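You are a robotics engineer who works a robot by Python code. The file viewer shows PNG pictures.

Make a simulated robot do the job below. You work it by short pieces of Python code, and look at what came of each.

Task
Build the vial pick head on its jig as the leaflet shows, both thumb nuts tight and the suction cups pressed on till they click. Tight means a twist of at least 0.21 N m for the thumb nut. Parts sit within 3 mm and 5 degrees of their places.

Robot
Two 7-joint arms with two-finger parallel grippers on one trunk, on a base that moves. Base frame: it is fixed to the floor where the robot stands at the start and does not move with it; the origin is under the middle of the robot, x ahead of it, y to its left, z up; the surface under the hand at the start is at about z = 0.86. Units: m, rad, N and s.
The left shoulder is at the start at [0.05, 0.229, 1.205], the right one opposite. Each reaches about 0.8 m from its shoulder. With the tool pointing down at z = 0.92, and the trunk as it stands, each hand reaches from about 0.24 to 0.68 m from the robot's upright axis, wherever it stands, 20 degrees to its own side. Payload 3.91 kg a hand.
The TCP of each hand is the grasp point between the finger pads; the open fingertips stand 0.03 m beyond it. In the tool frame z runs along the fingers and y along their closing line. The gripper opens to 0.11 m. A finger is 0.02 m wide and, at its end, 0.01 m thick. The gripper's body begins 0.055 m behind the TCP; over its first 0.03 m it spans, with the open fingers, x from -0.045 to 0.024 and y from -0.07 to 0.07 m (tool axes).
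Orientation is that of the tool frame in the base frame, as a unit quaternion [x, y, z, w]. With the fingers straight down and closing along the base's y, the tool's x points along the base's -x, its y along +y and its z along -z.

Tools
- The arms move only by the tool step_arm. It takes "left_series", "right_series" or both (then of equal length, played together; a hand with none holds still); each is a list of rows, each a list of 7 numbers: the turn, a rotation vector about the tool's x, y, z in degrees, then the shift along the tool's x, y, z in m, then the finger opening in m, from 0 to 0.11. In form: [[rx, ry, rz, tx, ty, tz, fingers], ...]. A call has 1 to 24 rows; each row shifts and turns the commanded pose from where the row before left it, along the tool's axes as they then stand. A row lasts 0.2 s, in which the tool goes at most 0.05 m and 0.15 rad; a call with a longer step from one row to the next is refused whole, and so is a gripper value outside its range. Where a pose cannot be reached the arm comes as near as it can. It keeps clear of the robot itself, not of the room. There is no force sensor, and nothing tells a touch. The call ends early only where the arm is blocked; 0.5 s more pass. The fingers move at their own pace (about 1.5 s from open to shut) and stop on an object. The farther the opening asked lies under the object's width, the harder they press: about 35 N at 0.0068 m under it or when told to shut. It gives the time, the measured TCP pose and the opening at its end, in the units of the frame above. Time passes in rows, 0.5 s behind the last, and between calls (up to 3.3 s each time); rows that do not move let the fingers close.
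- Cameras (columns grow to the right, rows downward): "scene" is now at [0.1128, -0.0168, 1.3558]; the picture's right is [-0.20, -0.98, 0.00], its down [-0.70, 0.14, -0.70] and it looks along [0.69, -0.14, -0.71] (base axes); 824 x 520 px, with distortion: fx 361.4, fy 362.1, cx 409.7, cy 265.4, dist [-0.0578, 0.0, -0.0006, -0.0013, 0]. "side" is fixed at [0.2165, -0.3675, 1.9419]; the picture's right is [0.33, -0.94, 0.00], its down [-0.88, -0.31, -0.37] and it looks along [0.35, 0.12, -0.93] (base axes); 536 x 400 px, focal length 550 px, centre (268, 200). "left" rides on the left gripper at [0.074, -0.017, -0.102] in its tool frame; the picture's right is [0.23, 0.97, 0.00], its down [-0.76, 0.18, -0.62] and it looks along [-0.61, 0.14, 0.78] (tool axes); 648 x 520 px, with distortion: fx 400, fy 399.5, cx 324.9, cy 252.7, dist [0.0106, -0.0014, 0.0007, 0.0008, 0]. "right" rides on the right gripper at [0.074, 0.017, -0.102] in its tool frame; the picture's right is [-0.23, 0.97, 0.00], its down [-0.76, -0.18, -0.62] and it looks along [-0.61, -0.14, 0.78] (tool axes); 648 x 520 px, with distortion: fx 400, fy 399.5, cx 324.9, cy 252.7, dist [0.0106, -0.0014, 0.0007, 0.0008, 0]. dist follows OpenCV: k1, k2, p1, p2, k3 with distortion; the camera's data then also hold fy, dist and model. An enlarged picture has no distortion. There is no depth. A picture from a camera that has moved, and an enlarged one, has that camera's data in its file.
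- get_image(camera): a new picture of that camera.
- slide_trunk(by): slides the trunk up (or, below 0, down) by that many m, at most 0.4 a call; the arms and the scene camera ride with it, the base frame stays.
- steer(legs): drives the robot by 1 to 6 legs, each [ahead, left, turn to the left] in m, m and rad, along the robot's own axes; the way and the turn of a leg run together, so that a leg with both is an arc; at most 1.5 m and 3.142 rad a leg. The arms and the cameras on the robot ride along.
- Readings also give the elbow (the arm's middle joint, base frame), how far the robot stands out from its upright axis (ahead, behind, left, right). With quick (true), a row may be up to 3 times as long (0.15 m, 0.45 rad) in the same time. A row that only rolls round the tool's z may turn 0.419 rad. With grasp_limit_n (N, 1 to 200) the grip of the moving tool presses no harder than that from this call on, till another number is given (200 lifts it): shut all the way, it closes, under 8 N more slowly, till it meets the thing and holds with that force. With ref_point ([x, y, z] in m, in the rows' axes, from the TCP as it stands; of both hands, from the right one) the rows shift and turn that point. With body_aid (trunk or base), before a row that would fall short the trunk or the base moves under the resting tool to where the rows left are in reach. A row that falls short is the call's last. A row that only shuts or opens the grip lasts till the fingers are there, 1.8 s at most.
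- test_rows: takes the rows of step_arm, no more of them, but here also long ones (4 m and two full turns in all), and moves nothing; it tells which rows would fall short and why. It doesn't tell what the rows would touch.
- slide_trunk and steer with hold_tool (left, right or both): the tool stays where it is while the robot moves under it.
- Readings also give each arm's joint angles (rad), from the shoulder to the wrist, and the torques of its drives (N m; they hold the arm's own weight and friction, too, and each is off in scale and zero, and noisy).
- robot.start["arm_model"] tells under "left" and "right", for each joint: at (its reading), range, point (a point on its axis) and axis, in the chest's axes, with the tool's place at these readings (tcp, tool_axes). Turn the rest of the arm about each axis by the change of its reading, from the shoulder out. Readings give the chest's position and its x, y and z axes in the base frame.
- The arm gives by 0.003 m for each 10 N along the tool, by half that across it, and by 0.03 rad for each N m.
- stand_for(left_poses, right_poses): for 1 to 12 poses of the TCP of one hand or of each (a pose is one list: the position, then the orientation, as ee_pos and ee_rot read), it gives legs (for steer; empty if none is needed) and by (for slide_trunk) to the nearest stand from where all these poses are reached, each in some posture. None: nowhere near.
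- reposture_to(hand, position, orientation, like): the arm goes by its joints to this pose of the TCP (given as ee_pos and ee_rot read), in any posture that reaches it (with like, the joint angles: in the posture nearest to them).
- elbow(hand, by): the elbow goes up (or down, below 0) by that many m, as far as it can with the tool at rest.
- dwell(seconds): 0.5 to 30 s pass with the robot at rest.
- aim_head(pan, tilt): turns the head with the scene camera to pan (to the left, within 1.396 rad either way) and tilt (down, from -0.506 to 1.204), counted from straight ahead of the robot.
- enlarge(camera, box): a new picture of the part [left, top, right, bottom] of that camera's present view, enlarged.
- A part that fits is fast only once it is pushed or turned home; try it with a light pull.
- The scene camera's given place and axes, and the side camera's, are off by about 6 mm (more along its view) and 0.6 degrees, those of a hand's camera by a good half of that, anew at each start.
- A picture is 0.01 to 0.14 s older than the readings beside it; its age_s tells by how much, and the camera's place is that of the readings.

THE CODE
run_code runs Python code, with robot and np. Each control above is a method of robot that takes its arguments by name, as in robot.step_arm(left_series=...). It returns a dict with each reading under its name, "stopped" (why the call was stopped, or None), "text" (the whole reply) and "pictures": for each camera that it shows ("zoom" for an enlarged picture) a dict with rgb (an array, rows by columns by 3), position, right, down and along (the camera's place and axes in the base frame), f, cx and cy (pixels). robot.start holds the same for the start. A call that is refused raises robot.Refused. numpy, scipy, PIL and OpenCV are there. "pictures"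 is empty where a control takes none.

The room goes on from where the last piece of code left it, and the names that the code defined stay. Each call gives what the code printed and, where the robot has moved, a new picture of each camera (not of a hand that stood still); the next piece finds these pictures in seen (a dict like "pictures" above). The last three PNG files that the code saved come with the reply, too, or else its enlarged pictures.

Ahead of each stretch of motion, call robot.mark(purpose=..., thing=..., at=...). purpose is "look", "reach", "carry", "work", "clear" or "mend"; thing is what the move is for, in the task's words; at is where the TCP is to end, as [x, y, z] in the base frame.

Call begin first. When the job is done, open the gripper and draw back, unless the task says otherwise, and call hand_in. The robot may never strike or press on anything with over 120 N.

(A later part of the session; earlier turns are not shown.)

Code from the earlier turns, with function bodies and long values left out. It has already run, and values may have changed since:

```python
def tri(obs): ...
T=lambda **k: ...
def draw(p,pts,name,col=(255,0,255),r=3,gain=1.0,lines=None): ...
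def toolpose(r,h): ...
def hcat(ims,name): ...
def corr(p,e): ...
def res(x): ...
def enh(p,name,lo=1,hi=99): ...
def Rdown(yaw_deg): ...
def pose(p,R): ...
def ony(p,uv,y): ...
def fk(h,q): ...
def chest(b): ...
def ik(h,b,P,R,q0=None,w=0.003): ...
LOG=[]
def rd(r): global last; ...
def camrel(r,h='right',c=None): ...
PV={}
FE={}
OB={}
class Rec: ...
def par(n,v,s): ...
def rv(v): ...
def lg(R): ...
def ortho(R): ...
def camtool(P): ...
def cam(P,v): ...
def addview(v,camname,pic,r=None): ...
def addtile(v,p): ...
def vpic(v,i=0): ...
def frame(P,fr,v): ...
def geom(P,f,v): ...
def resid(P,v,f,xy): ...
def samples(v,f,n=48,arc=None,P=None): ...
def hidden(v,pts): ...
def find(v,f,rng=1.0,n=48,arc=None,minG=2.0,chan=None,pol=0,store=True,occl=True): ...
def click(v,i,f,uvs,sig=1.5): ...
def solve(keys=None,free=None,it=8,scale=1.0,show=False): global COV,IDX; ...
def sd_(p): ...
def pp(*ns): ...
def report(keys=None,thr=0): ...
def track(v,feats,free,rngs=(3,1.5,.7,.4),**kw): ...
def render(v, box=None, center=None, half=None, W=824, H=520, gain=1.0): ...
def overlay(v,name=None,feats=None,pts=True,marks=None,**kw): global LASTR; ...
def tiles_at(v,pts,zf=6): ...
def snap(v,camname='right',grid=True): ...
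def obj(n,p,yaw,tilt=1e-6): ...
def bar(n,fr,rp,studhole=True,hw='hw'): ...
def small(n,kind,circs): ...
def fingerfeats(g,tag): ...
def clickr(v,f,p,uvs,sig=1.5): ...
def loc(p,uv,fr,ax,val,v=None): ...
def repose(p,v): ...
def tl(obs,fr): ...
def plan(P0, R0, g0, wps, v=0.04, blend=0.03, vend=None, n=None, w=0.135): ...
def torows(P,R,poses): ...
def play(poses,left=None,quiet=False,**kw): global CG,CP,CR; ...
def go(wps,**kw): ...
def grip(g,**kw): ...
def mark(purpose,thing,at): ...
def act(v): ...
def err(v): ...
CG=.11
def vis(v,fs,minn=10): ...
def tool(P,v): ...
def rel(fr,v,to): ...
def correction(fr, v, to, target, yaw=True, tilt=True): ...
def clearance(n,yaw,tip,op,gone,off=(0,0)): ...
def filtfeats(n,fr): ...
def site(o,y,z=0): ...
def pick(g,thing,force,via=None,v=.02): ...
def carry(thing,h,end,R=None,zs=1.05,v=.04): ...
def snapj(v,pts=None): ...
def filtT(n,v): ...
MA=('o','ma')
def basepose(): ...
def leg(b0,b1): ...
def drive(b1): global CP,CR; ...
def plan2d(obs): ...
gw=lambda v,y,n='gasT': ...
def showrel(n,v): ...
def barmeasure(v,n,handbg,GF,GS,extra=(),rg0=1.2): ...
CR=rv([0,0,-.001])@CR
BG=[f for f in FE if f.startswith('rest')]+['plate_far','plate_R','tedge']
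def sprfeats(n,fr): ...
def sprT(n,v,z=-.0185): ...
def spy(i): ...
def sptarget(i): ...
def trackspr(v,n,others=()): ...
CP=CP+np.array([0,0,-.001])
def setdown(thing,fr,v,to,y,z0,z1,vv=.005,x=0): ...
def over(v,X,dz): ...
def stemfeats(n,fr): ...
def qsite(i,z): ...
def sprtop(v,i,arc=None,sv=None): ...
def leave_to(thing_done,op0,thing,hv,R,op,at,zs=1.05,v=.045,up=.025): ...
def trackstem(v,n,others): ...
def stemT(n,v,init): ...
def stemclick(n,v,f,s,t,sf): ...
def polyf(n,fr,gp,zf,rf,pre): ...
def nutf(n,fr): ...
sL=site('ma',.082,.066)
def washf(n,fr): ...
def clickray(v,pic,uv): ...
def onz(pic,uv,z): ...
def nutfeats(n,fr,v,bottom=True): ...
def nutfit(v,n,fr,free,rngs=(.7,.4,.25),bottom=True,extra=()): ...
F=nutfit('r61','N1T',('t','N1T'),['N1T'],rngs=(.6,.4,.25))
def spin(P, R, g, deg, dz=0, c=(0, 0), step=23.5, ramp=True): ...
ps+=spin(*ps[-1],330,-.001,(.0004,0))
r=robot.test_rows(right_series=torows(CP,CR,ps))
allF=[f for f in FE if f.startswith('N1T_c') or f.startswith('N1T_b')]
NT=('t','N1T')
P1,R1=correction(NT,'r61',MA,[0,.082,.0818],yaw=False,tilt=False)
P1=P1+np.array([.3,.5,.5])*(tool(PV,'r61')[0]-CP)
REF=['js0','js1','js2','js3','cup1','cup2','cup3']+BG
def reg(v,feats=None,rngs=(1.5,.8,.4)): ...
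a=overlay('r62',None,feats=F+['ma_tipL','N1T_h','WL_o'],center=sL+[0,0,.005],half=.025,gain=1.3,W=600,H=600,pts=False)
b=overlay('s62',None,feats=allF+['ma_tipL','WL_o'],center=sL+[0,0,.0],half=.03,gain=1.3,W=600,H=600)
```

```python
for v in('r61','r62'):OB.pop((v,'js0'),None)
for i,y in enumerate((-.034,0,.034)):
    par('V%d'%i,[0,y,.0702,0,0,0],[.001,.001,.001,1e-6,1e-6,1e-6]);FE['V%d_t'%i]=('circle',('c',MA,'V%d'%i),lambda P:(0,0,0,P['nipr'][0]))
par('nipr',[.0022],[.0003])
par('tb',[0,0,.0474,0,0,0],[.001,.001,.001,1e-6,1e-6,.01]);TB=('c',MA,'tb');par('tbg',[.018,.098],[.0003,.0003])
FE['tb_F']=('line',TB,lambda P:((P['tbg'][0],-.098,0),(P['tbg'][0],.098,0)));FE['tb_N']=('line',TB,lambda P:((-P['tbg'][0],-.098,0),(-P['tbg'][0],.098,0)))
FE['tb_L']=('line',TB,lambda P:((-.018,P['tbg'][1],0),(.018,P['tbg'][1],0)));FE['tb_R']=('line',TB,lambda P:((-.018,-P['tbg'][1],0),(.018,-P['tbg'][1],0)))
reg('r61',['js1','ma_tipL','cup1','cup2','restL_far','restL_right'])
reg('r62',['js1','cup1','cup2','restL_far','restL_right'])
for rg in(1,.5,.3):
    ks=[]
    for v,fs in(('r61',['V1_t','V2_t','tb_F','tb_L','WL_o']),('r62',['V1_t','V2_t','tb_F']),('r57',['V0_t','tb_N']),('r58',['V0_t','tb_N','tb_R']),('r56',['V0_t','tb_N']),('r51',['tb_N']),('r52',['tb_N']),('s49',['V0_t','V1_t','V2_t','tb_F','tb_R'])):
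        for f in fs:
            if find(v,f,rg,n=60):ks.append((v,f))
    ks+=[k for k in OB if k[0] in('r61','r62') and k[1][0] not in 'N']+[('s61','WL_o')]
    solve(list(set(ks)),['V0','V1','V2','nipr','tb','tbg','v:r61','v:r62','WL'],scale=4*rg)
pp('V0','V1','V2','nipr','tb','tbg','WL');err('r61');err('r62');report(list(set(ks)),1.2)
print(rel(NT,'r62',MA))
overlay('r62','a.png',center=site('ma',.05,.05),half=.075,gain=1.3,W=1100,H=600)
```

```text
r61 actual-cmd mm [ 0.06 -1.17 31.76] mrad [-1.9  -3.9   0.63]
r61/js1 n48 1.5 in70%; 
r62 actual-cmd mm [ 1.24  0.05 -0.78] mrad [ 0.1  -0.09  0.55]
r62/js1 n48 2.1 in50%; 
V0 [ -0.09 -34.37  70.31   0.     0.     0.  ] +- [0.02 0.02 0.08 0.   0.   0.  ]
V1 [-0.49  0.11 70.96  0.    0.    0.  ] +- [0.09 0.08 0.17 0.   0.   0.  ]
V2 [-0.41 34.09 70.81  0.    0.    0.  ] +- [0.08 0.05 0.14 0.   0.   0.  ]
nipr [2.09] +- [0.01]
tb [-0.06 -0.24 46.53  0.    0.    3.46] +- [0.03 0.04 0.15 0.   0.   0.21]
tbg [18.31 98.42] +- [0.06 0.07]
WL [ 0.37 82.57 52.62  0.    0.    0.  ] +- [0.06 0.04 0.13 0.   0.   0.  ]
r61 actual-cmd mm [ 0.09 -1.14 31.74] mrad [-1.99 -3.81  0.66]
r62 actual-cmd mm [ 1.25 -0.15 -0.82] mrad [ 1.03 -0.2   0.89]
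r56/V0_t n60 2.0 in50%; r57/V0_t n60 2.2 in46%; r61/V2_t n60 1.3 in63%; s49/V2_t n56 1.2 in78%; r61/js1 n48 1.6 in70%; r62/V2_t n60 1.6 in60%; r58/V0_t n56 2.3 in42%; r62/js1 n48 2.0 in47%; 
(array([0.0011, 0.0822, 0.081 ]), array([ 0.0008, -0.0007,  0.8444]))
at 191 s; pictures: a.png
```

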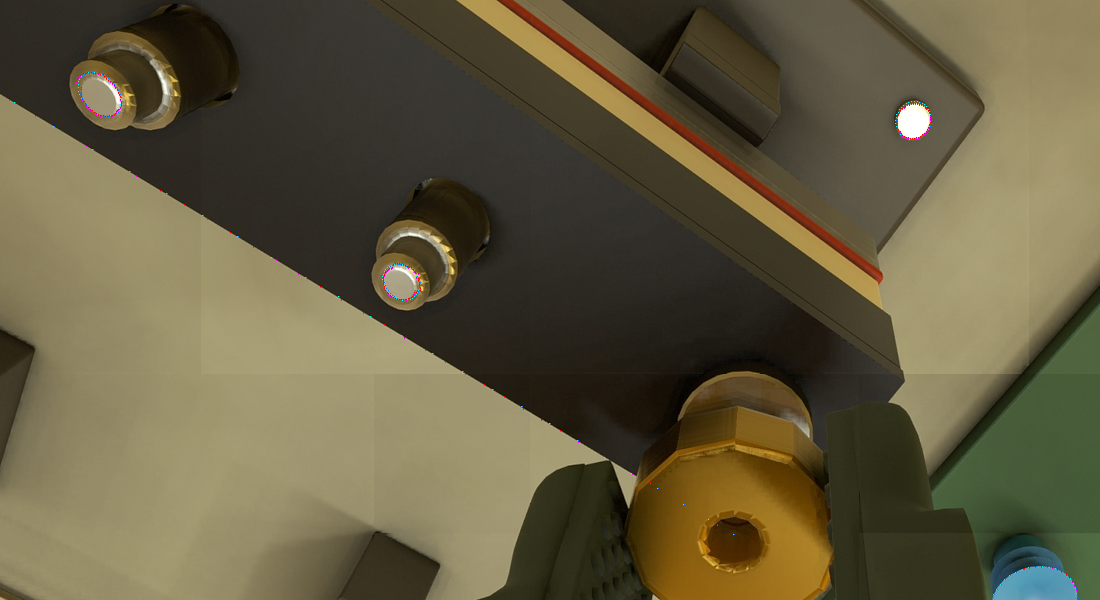

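```python
A=CP+np.array([-.0011,-.0001,0]);P=A+[0,0,-.005];mark('carry','thumb nut',P)
play([(A,CR,CG),(A-[0,0,.001],CR,CG),(A-[0,0,.003],CR,CG),(P,CR,CG)])
snapj('63')
R52=['js1','cup1','cup2','restL_far','restL_right','V1_t','V2_t','tb_F']
reg('r63',R52)
par('N1U',PV['N1T'],[.001,.0002,.002,1e-6,.01,.05]);nutf('N1U',('t','N1U'))
print(rel(NT,'r63',MA))
a=overlay('r63',None,feats=F+['ma_tipL','N1T_h','WL_o'],center=sL+[0,0,.005],half=.025,gain=1.3,W=600,H=600,pts=False)
b=overlay('s63',None,feats=allF+['ma_tipL','WL_o'],center=sL+[0,0,.0],half=.03,gain=1.3,W=600,H=600);hcat([a,b],'a.png')
```

```text
t 192.2 stopped None R [0.5326, -0.1672, 1.0245] [-0.438, 0.899, -0.001, 0.0] gap 0.0266 
  q [1.662, 0.948, -1.644, 2.122, -1.527, 1.545, -2.841] tq [10.72, 0.13, 4.84, -0.63, -0.04, -0.05, -0.04] elb [0.4062, -0.4391, 1.2215] chest [0.1435, 0.0207, 1.2062]
  read-cmd [ 1.  -0.4 -0.6] [-1.8 -0.9 -0.8] rows 4
r63 actual-cmd mm [ 1.   -0.08 -0.5 ] mrad [ 0.49 -3.14  1.27]
r63/js1 n48 2.3 in39%; r63/V1_t n48 1.6 in56%; r63/V2_t n48 1.7 in52%; 
(array([-0.0002,  0.0822,  0.0763]), array([-0.0011, -0.0031,  0.8448]))
at 192 s; pictures: scene, right, side, a.png
```

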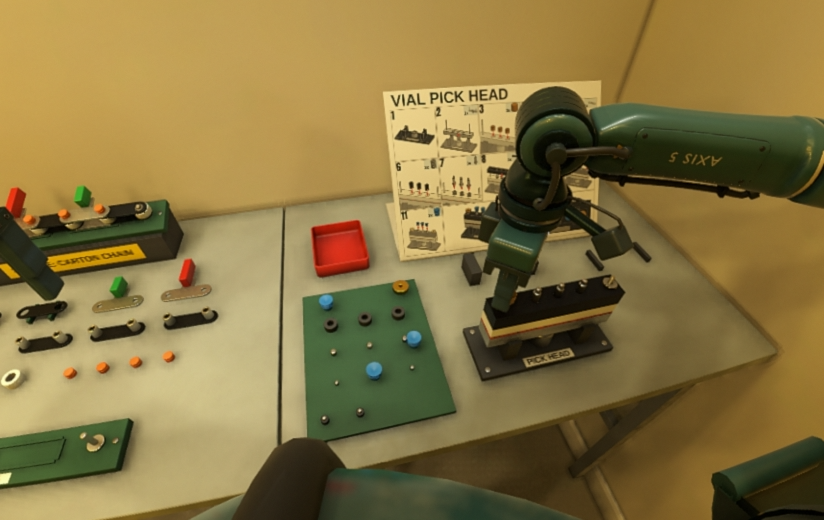

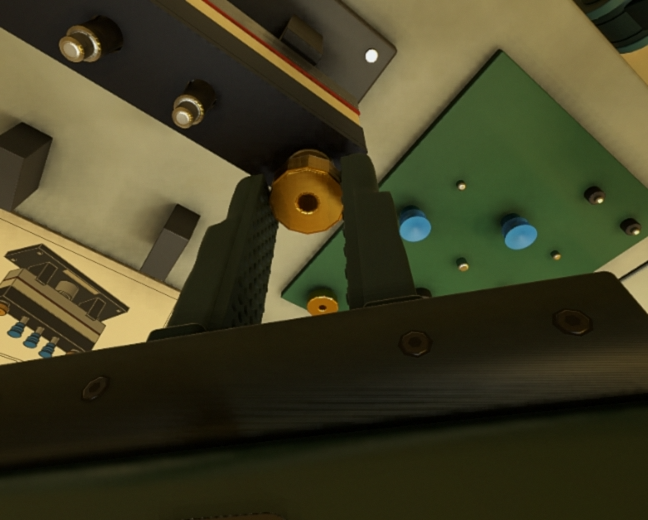

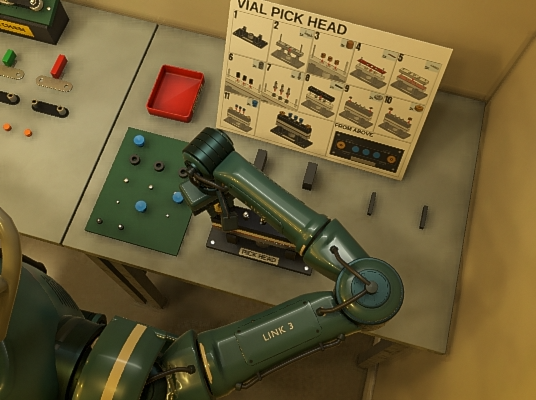

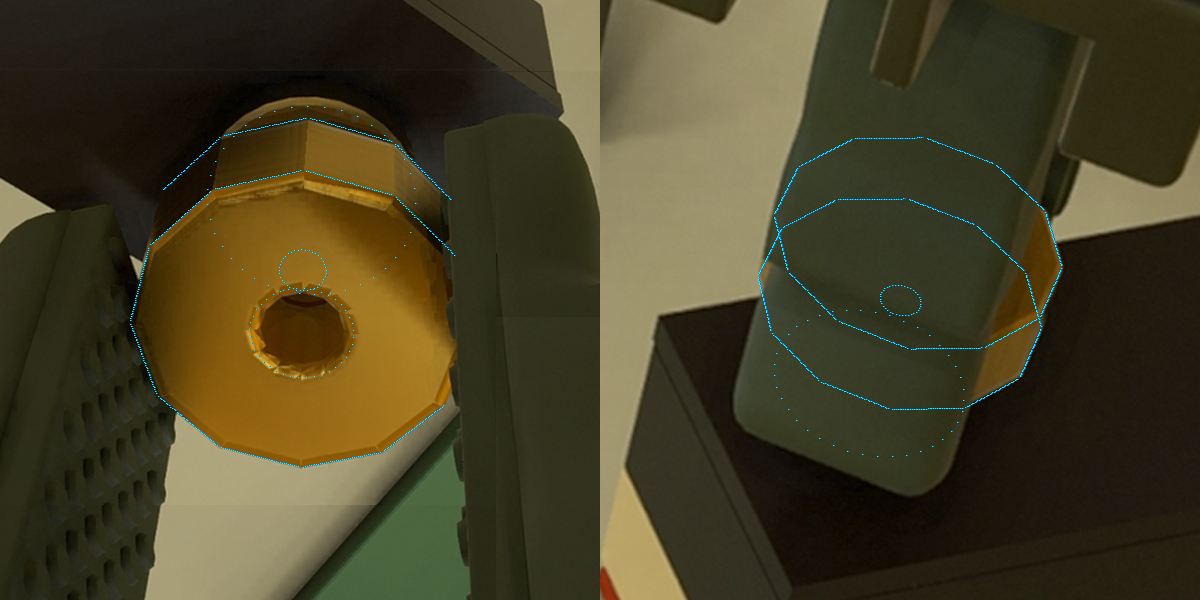

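```python
P=CP+[0,0,-.006];mark('carry','thumb nut',P)
play([(CP-[0,0,.002],CR,CG),(CP-[0,0,.0045],CR,CG),(P,CR,CG)])
snapj('64')
reg('r64',R52)
print(rel(NT,'r64',MA))
a=overlay('r64',None,feats=F+['ma_tipL','N1T_h','WL_o'],center=sL+[0,0,.005],half=.025,gain=1.3,W=600,H=600,pts=False)
b=overlay('s64',None,feats=allF+['ma_tipL','WL_o'],center=sL+[0,0,.0],half=.03,gain=1.3,W=600,H=600);hcat([a,b],'a.png')
```

```text
t 193.1 stopped None R [0.5328, -0.1667, 1.0197] [-0.438, 0.899, -0.001, 0.0] gap 0.0266 
  q [1.649, 0.948, -1.651, 2.124, -1.541, 1.534, -2.841] tq [10.32, 0.24, 5.12, -0.31, 0.01, -0.12, -0.06] elb [0.4078, -0.4423, 1.2214] chest [0.1434, 0.0207, 1.2062]
  read-cmd [1.2 0.1 0.6] [-1.8 -0.9 -0.8] rows 3
r64 actual-cmd mm [ 0.77  0.11 -0.25] mrad [-1.81 -2.39  0.62]
r64/js1 n48 1.6 in60%; r64/V1_t n48 3.2 in33%; r64/V2_t n47 3.2 in38%; r64/tb_F n22 1.9 in50%; 
(array([-0.0004,  0.0824,  0.0706]), array([-0.0028, -0.0013,  0.8442]))
at 193 s; pictures: scene, right, side, a.png
```

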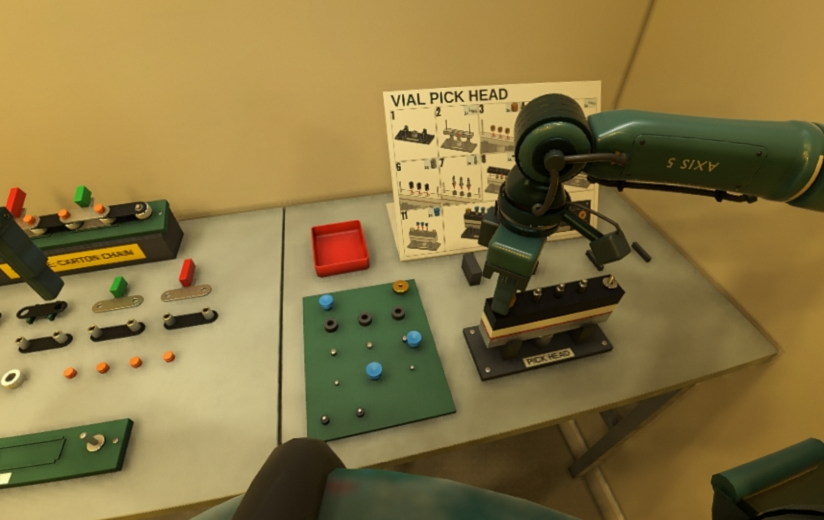

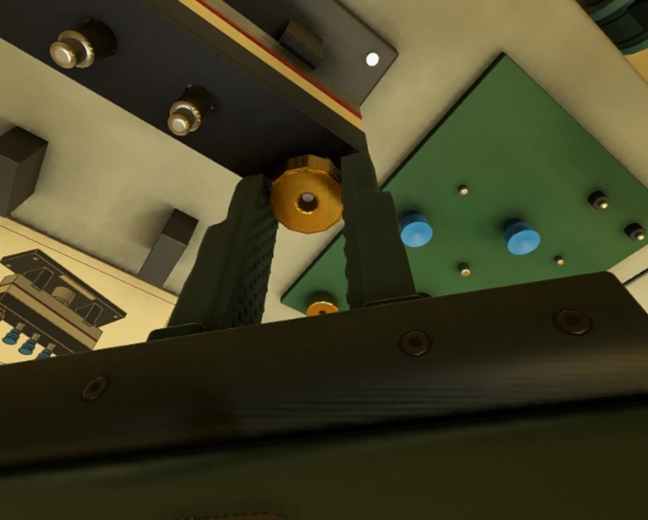

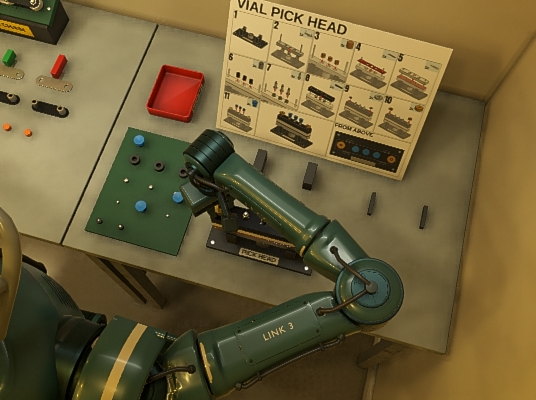

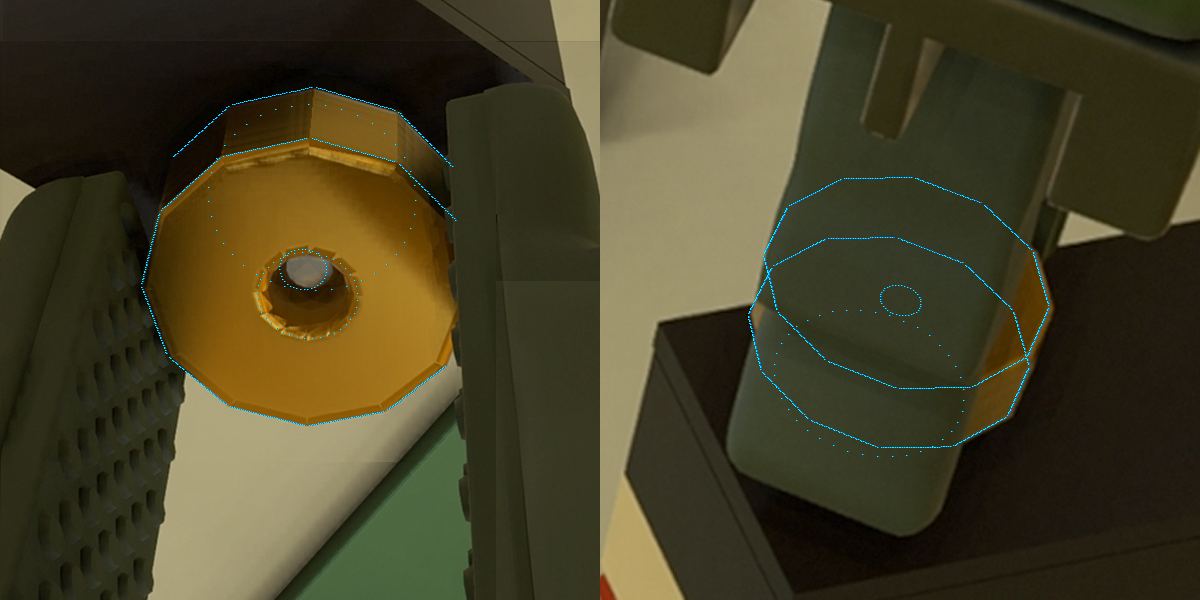

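```python
P=CP+[.0002,-.0002,-.0038];mark('carry','thumb nut',P)
play([((CP+P)/2,CR,CG),(P,CR,CG)])
snapj('65')
R52=['js1','cup1','cup2','restL_far','restL_right','tb_F']
track('r65',{**{k:{} for k in R52},'ma_tipL':dict(arc=(90,270))},['v:r65'],rngs=(1.2,.6,.3));err('r65')
print(rel(NT,'r65',MA))
a=overlay('r65',None,feats=F+['ma_tipL','N1T_h','WL_o'],center=sL+[0,0,.0],half=.02,gain=1.3,W=600,H=600,pts=False)
b=overlay('s65',None,feats=allF+['ma_tipL','WL_o'],center=sL+[0,0,.0],half=.03,gain=1.3,W=600,H=600);hcat([a,b],'a.png')
for l in LOG[-6:]:print(np.round(l['right_joint_torques'],2) if 'right_joint_torques' in l else [k for k in l if 'right' in k])
```

```text
t 193.8 stopped None R [0.5327, -0.1667, 1.0196] [-0.438, 0.899, -0.001, 0.002] gap 0.0266 
  q [1.653, 0.948, -1.665, 2.124, -1.548, 1.522, -2.841] tq [8.02, -0.43, 2.82, -0.49, 0.05, -0.17, -0.02] elb [0.4087, -0.4386, 1.2219] chest [0.1438, 0.0204, 1.2097]
  read-cmd [0.9 0.3 4.3] [-0.  -4.5 -0.8] rows 2
r65 actual-cmd mm [ 0.89 -0.05  3.64] mrad [-0.53 -3.54  1.35]
(array([-0.0001,  0.082 ,  0.0707]), array([-0.0022, -0.003 ,  0.8449]))
['right_ee_pos', 'right_ee_rot', 'right_finger_gap', 'right_joint angles', 'right_joint torques', 'right_elbow', "right joints allow a turn about the tool's z of"]
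['right_ee_pos', 'right_ee_rot', 'right_finger_gap', 'right_joint angles', 'right_joint torques', 'right_elbow', "right joints allow a turn about the tool's z of"]
['right_ee_pos', 'right_ee_rot', 'right_finger_gap', 'right_joint angles', 'right_joint torques', 'right_elbow', "right joints allow a turn about the tool's z of"]
['right_ee_pos', 'right_ee_rot', 'right_finger_gap', 'right_joint angles', 'right_joint torques', 'right_elbow', "right joints allow a turn about the tool's z of"]
['right_ee_pos', 'right_ee_rot', 'right_finger_gap', 'right_joint angles', 'right_joint torques', 'right_elbow', "right joints allow a turn about the tool's z of"]
['right_ee_pos', 'right_ee_rot', 'right_finger_gap', 'right_joint angles', 'right_joint torques', 'right_elbow', "right joints allow a turn about the tool's z of"]
at 194 s; pictures: scene, side, a.png
```

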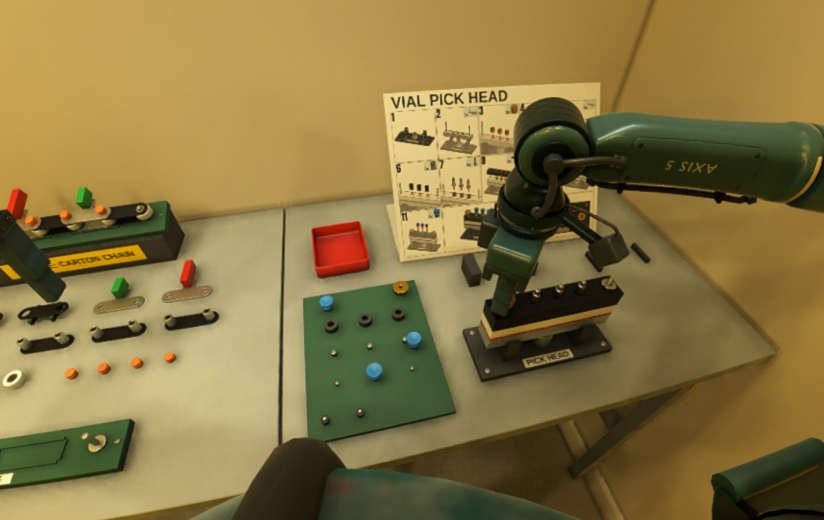

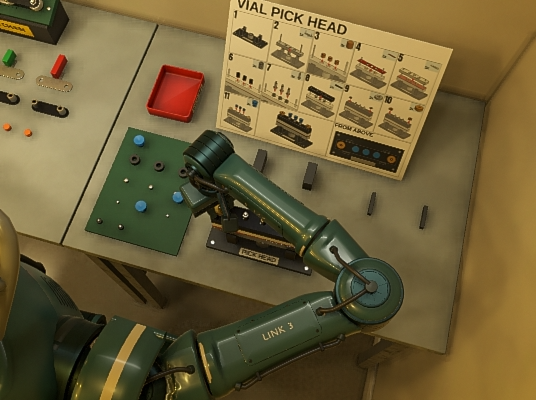

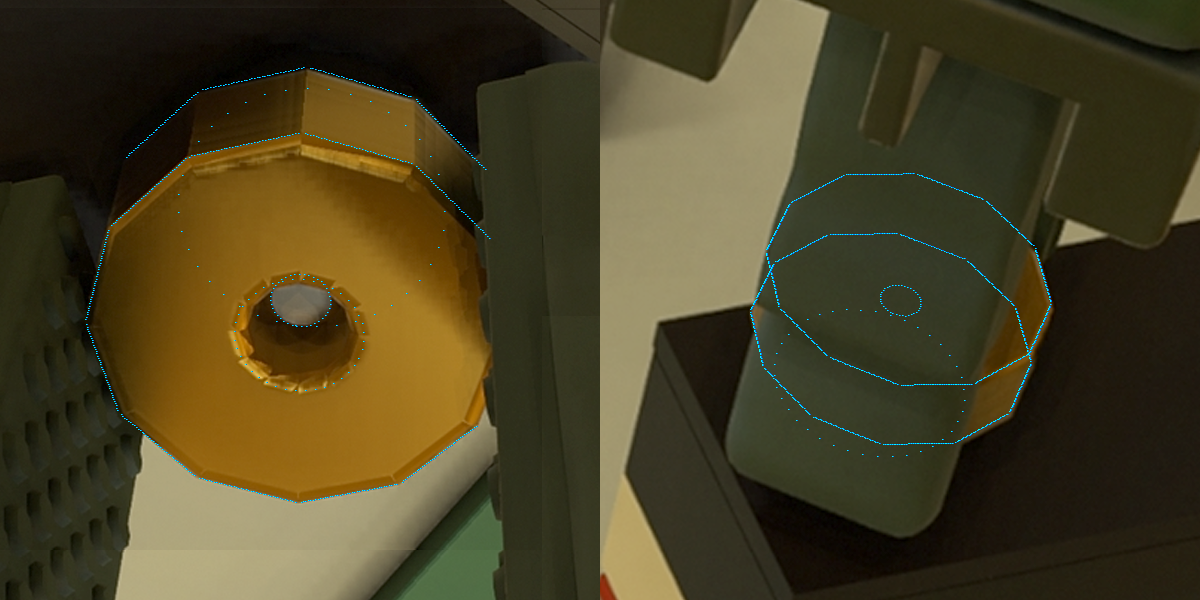

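```python
print(last["right joints allow a turn about the tool's z of"])
mark('work','thumb nut',CP+[0,0,.001])
play(spin(CP,CR,CG,180,.0012,(.0001,0)))
snapj('66')
print(last["right joints allow a turn about the tool's z of"])
overlay('r66','c.png',box=0,feats=['js0','js1','js2','js3','tb_F','tb_N','tb_L','ma_tipL','V2_t']+BG)
a=overlay('r66',None,feats=F+['ma_tipL','N1T_h'],center=sL+[0,0,.0],half=.02,gain=1.3,W=600,H=600,pts=False)
b=overlay('s66',None,feats=allF+['ma_tipL','WL_o'],center=sL+[0,0,.0],half=.03,gain=1.3,W=600,H=600);hcat([a,b],'a.png')
```

```text
[5.76, -0.175]
t 196.1 stopped None R [0.5313, -0.1664, 1.018] [0.897, 0.442, 0.003, 0.002] gap 0.0266 
  q [1.695, 0.948, -1.7, 2.128, -1.531, 1.506, 0.295] tq [8.87, 0.22, 3.54, -0.15, 0.12, 0.3, 0.03] elb [0.4069, -0.4418, 1.2277] chest [0.1439, 0.0211, 1.2047]
  read-cmd [-0.7  0.5  1.5] [-1.  -7.1  8.1] rows 9
[2.618, -3.316]
at 196 s; pictures: scene, right, side, c.png, a.png
```

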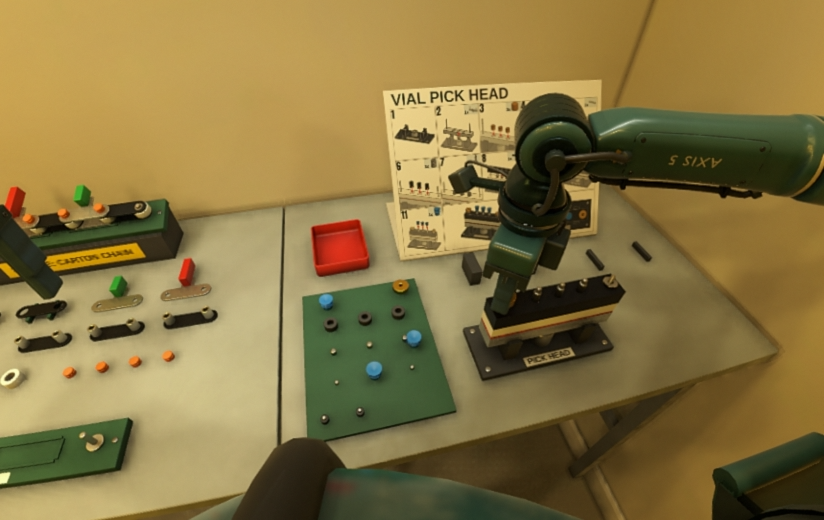

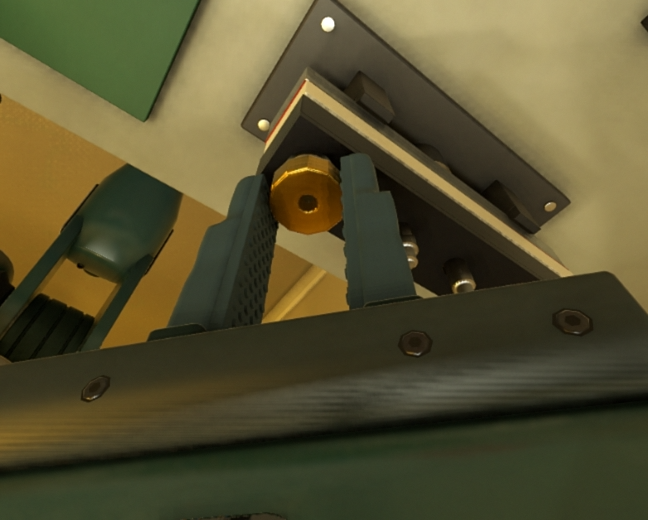

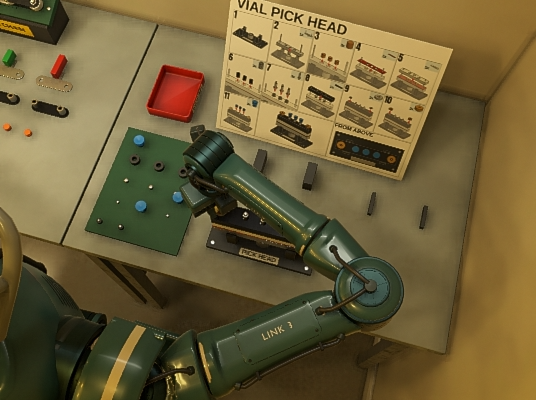

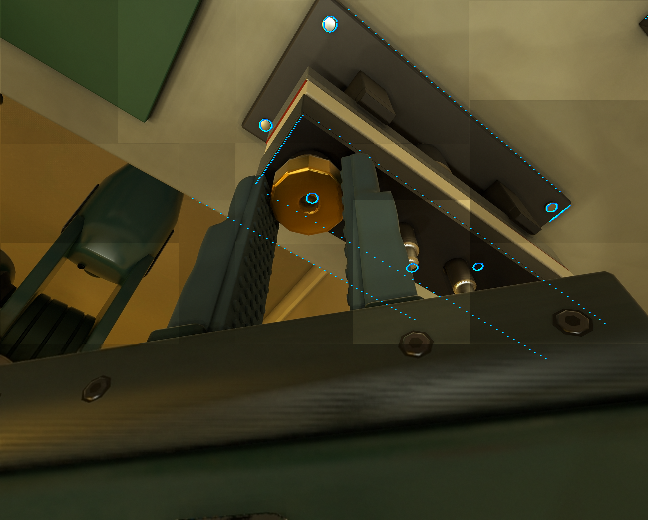

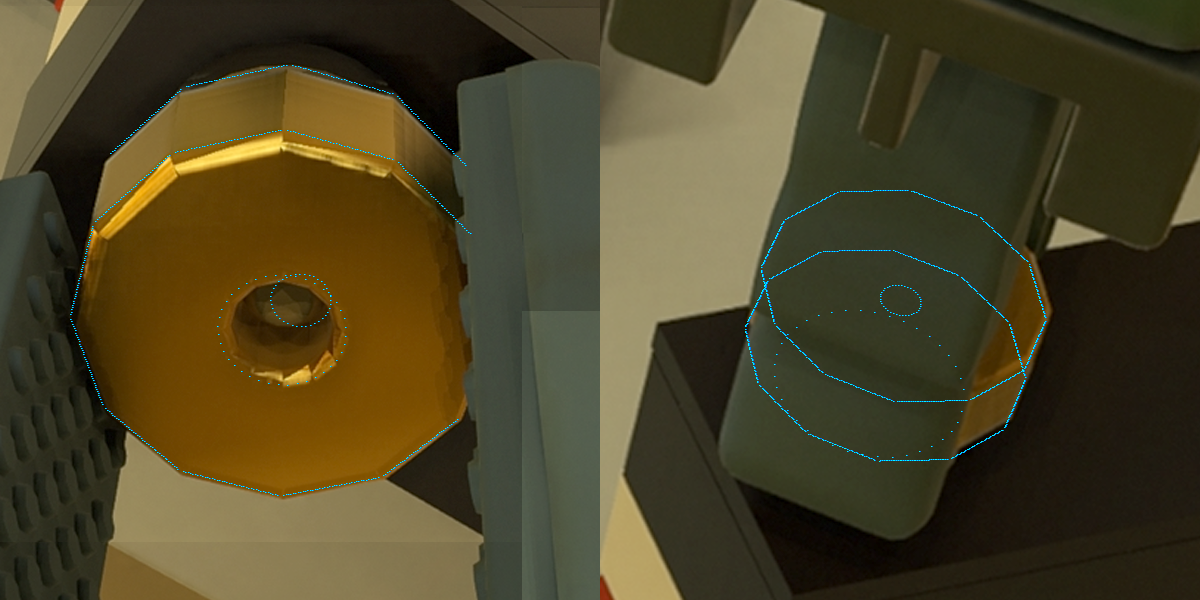

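```python
track('r66',['js0','js1','js2','plate_far','tedge'],['v:r66'],rngs=(2,1,.5))
track('r66',{**{k:{} for k in ['js0','js1','js2','plate_far','tedge']},'ma_tipL':dict(arc=(90,270))},['v:r66'],rngs=(.8,.4));err('r66');report([k for k in OB if k[0]=='r66'])
print(rel(NT,'r66',MA))
# same-size views in the tool frame, for direct comparison
def toolview(v,z=.0196,half=.008,Wd=400,gain=1.5,feats=()):
    p,R=tool(PV,v);return overlay(v,None,feats=list(feats),center=p+R@[0,0,z],half=half,W=Wd,H=Wd,gain=gain,pts=False)
hcat([toolview(v) for v in('r64','r65','r66')],'a.png')
hcat([overlay(v,None,feats=[],center=sL+[-.005,-.01,-.004],half=.012,gain=1.5,W=400,H=500) for v in('s64','s65','s66')],'b.png')
```

```text
r66 actual-cmd mm [ 0.14 -0.26  0.48] mrad [ 0.86 -4.36  4.36]
r66/js0 n45 1.5 in60%; r66/js1 n48 1.9 in54%; r66/js2 n34 2.4 in44%; r66/plate_far n48 1.4 in72%; r66/tedge n18 0.3 in100%; r66/ma_tipL n24 1.4 in66%; 
(array([-0.0009,  0.0819,  0.0687]), array([ 0.0054, -0.0016, -2.2937]))
at 196 s; pictures: a.png, b.png
```

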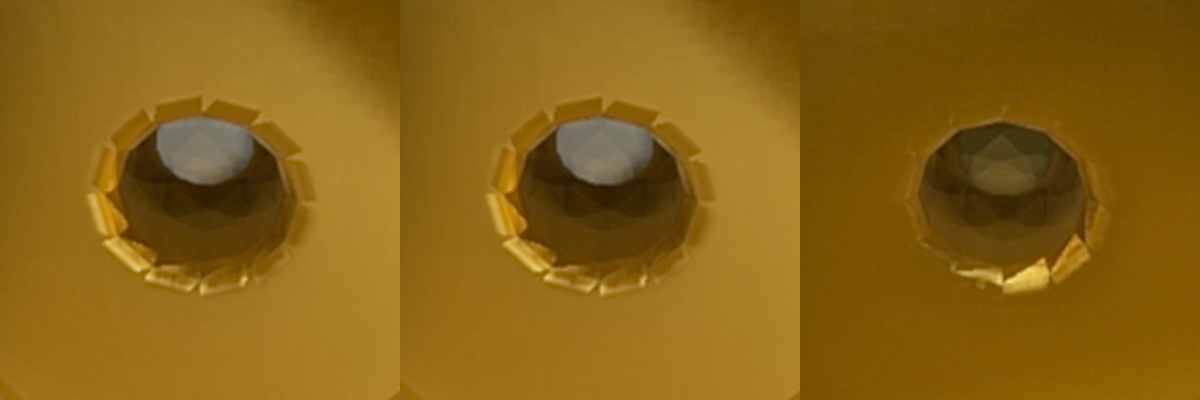

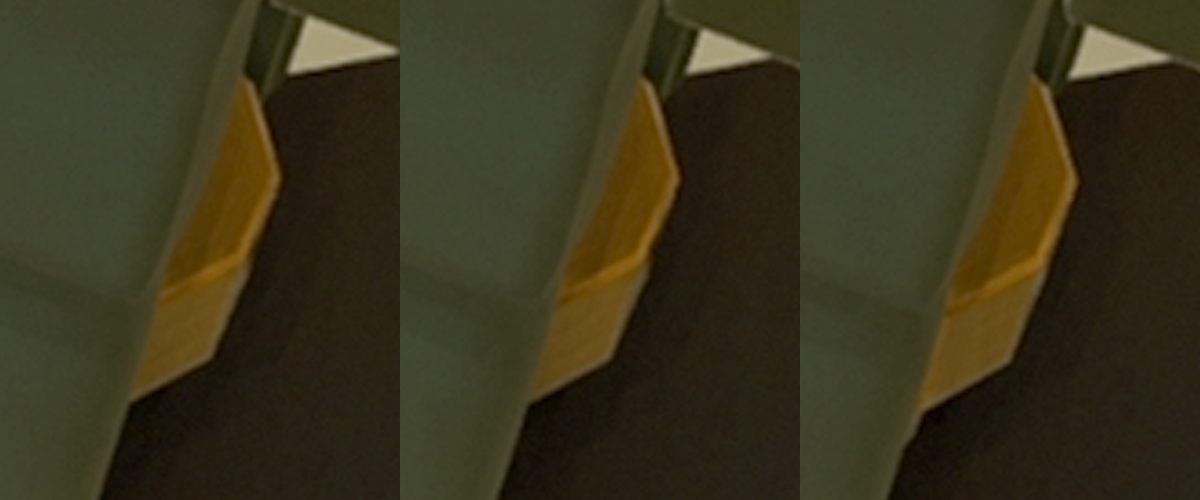

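```python
def tq7():return last['right_joint torques'][6]
TURN={'L':180}
mark('work','thumb nut',CP+[0,0,.0012])
play(spin(CP,CR,CG,147,.0012,(.0001,0)));TURN['L']+=147
snap('r67');print(last["right joints allow a turn about the tool's z of"])
OPN=.0355
def rewind(deg=330,dz=0,force=12):
    mark('reach','thumb nut',CP+[0,0,dz])
    ps=[(CP,CR,OPN)]+spin(CP,CR,OPN,-deg,dz);ps+=[(ps[-1][0],ps[-1][1],0)]
    return play(ps,grasp_limit_n=force)
rewind(330,0)
snapj('68');print(last["right joints allow a turn about the tool's z of"])
hcat([toolview(v,half=.02) for v in('r65','r67','r68')],'a.png')
hcat([toolview(v) for v in('r65','r67','r68')],'b.png')
```

```text
t 198.0 stopped None R [0.5313, -0.1669, 1.0175] [-0.677, 0.736, -0.001, 0.0] gap 0.0265 
  q [1.676, 0.946, -1.695, 2.124, -1.541, 1.508, 2.864] tq [10.33, -0.37, 5.15, -0.76, -0.05, 0.14, -0.01] elb [0.4062, -0.4408, 1.2256] chest [0.1451, 0.0204, 1.2066]
  read-cmd [-0.6  0.1 -0.2] [-1.5 -1.4  3.8] rows 8
[0.0, -5.76]
t 202.7 stopped None R [0.5333, -0.168, 1.0167] [-0.463, 0.886, 0.0, 0.0] gap 0.0267 
  q [1.632, 0.949, -1.646, 2.124, -1.555, 1.529, -2.899] tq [10.81, 0.12, 4.88, -0.15, -0.09, 0.06, -0.01] elb [0.4079, -0.4402, 1.2192] chest [0.1439, 0.0203, 1.2083]
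  read-cmd [ 1.4 -1.  -1. ] [0.  0.  3.2] rows 17
[5.76, 0.0]
at 203 s; pictures: scene, right, side, a.png, b.png
```

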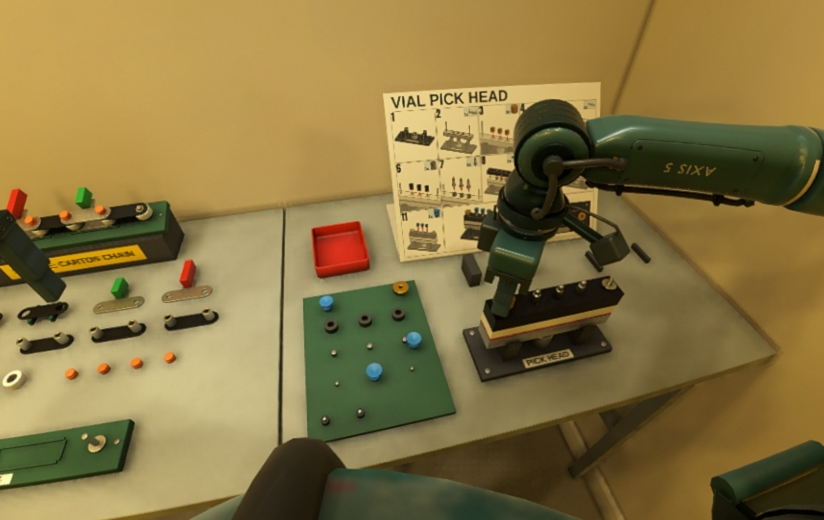

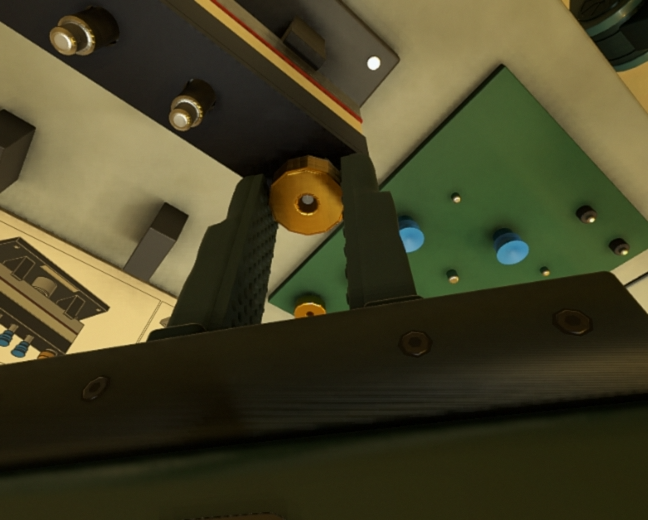

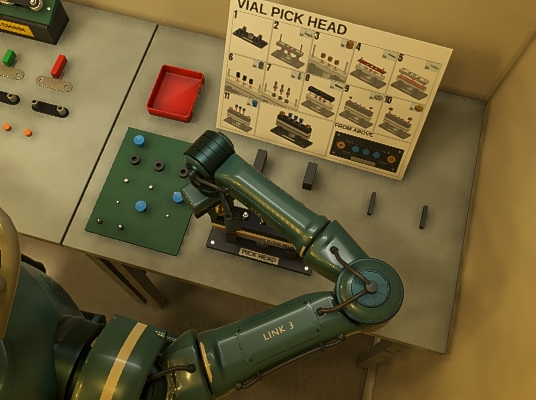

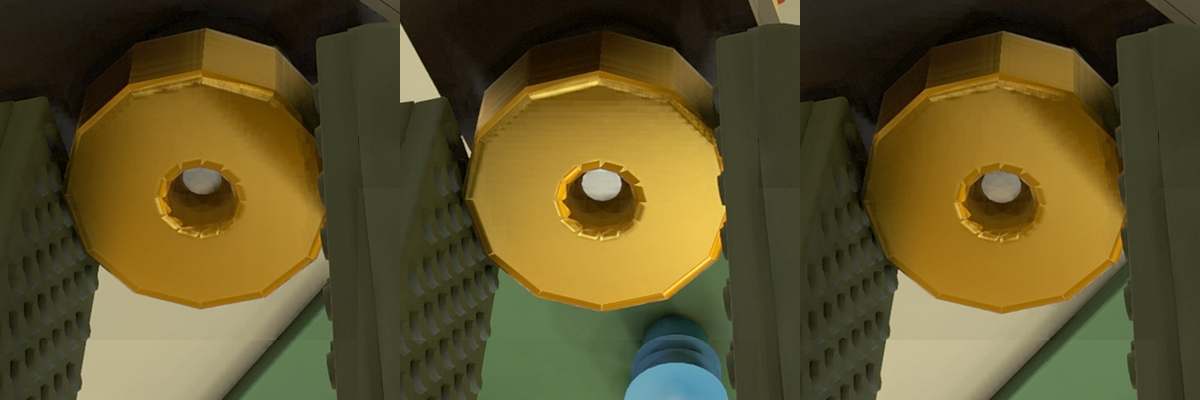

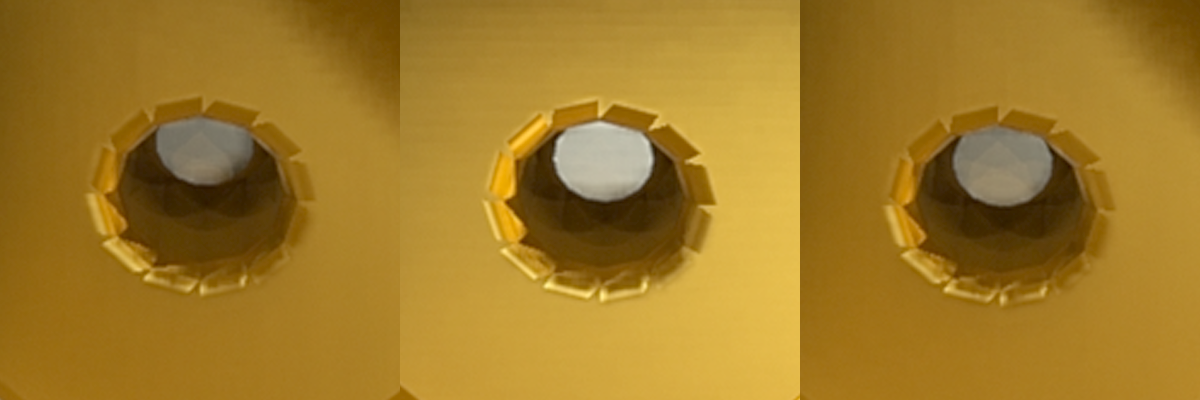

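```python
def stroke(deg,side,pitch=.001,**kw):
    mark('work','thumb nut',CP-[0,0,pitch*deg/360]);r=play(spin(CP,CR,CG,deg,-pitch*deg/360,(0,0)),**kw);TURN[side]+=deg;return r
stroke(330,'L');snap('r69');print(TURN,tq7())
assert tq7()<.12 and last['right_finger_gap']<.0272
rewind(330,.0003)
snapj('70')
hcat([toolview(v,half=.02) for v in('r68','r69','r70')],'a.png')
hcat([toolview(v) for v in('r68','r69','r70')],'b.png')
```

```text
t 206.1 stopped None R [0.5321, -0.1677, 1.0155] [-0.674, 0.739, -0.002, 0.0] gap 0.027 
  q [1.7, 0.944, -1.719, 2.122, -1.531, 1.496, 2.868] tq [10.21, -0.08, 5.23, -0.28, -0.32, 0.06, -0.04] elb [0.4066, -0.4399, 1.2279] chest [0.1442, 0.0208, 1.2048]
  read-cmd [ 0.2 -0.7 -1.3] [-2.9 -2.7 -4.7] rows 15
{'L': 657} -0.04
t 211.1 stopped None R [0.532, -0.1678, 1.0154] [-0.462, 0.887, 0.0, -0.001] gap 0.027 
  q [1.655, 0.946, -1.674, 2.122, -1.546, 1.518, -2.897] tq [10.69, -0.51, 4.94, -0.79, -0.13, 0.13, -0.01] elb [0.4088, -0.4383, 1.2184] chest [0.1455, 0.0206, 1.2079]
  read-cmd [ 0.1 -0.8 -1.7] [-0.9  1.8  0.5] rows 17
at 211 s; pictures: scene, side, a.png, b.png
```

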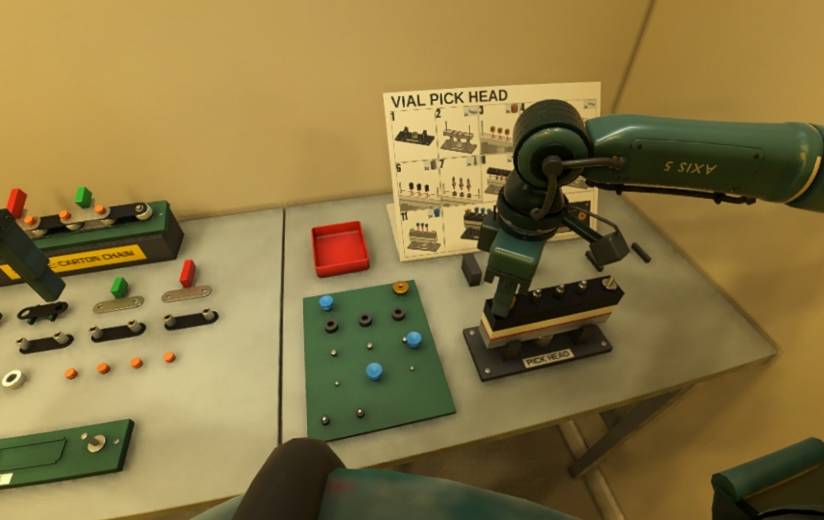

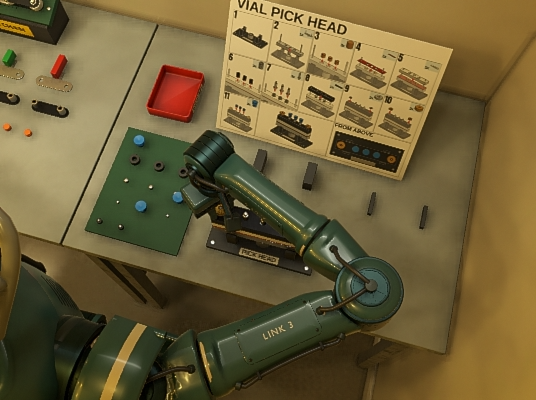

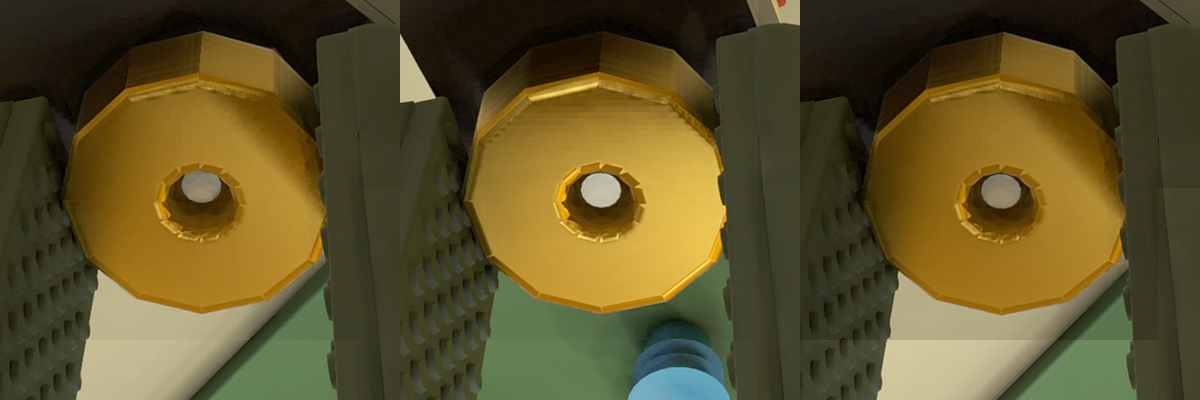

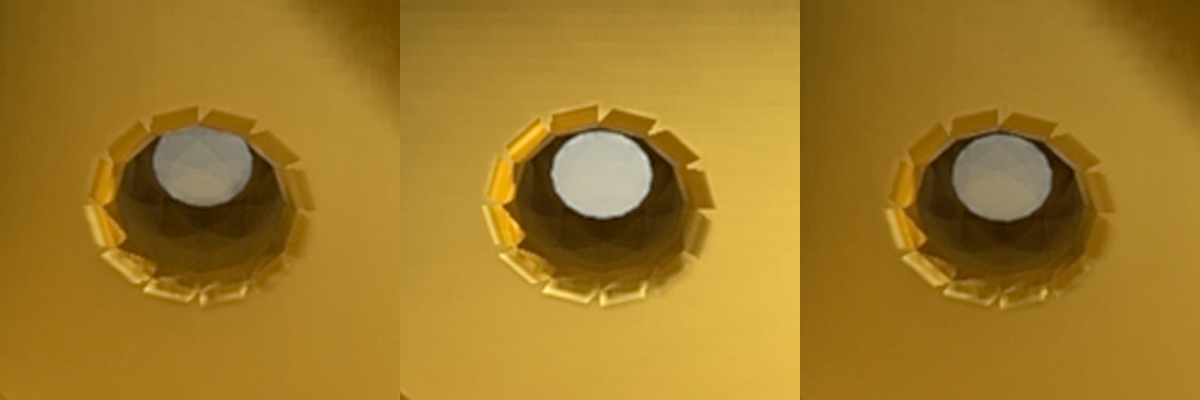

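```python
def seated():
    p,R=toolpose(last,'right');lag=lg(R@CR.T)[2]
    print('   turn',TURN,'tq7',tq7(),'lag mrad %.1f'%(1000*lag),'gap',last['right_finger_gap'])
    return abs(tq7())>.14 or last['right_finger_gap']>.0273
hit=False
for d in(180,150):
    stroke(d,'L',quiet=True)
    if seated():hit=True;break
snap('r71')
hcat([toolview(v,half=.02) for v in('r69','r70','r71')],'a.png')
hcat([toolview(v) for v in('r69','r70','r71')],'b.png')
```

```text
turn {'L': 837} tq7 0.07 lag mrad 0.5 gap 0.0269
   turn {'L': 987} tq7 0.02 lag mrad -3.3 gap 0.0269
at 215 s; pictures: scene, right, side, a.png, b.png
```

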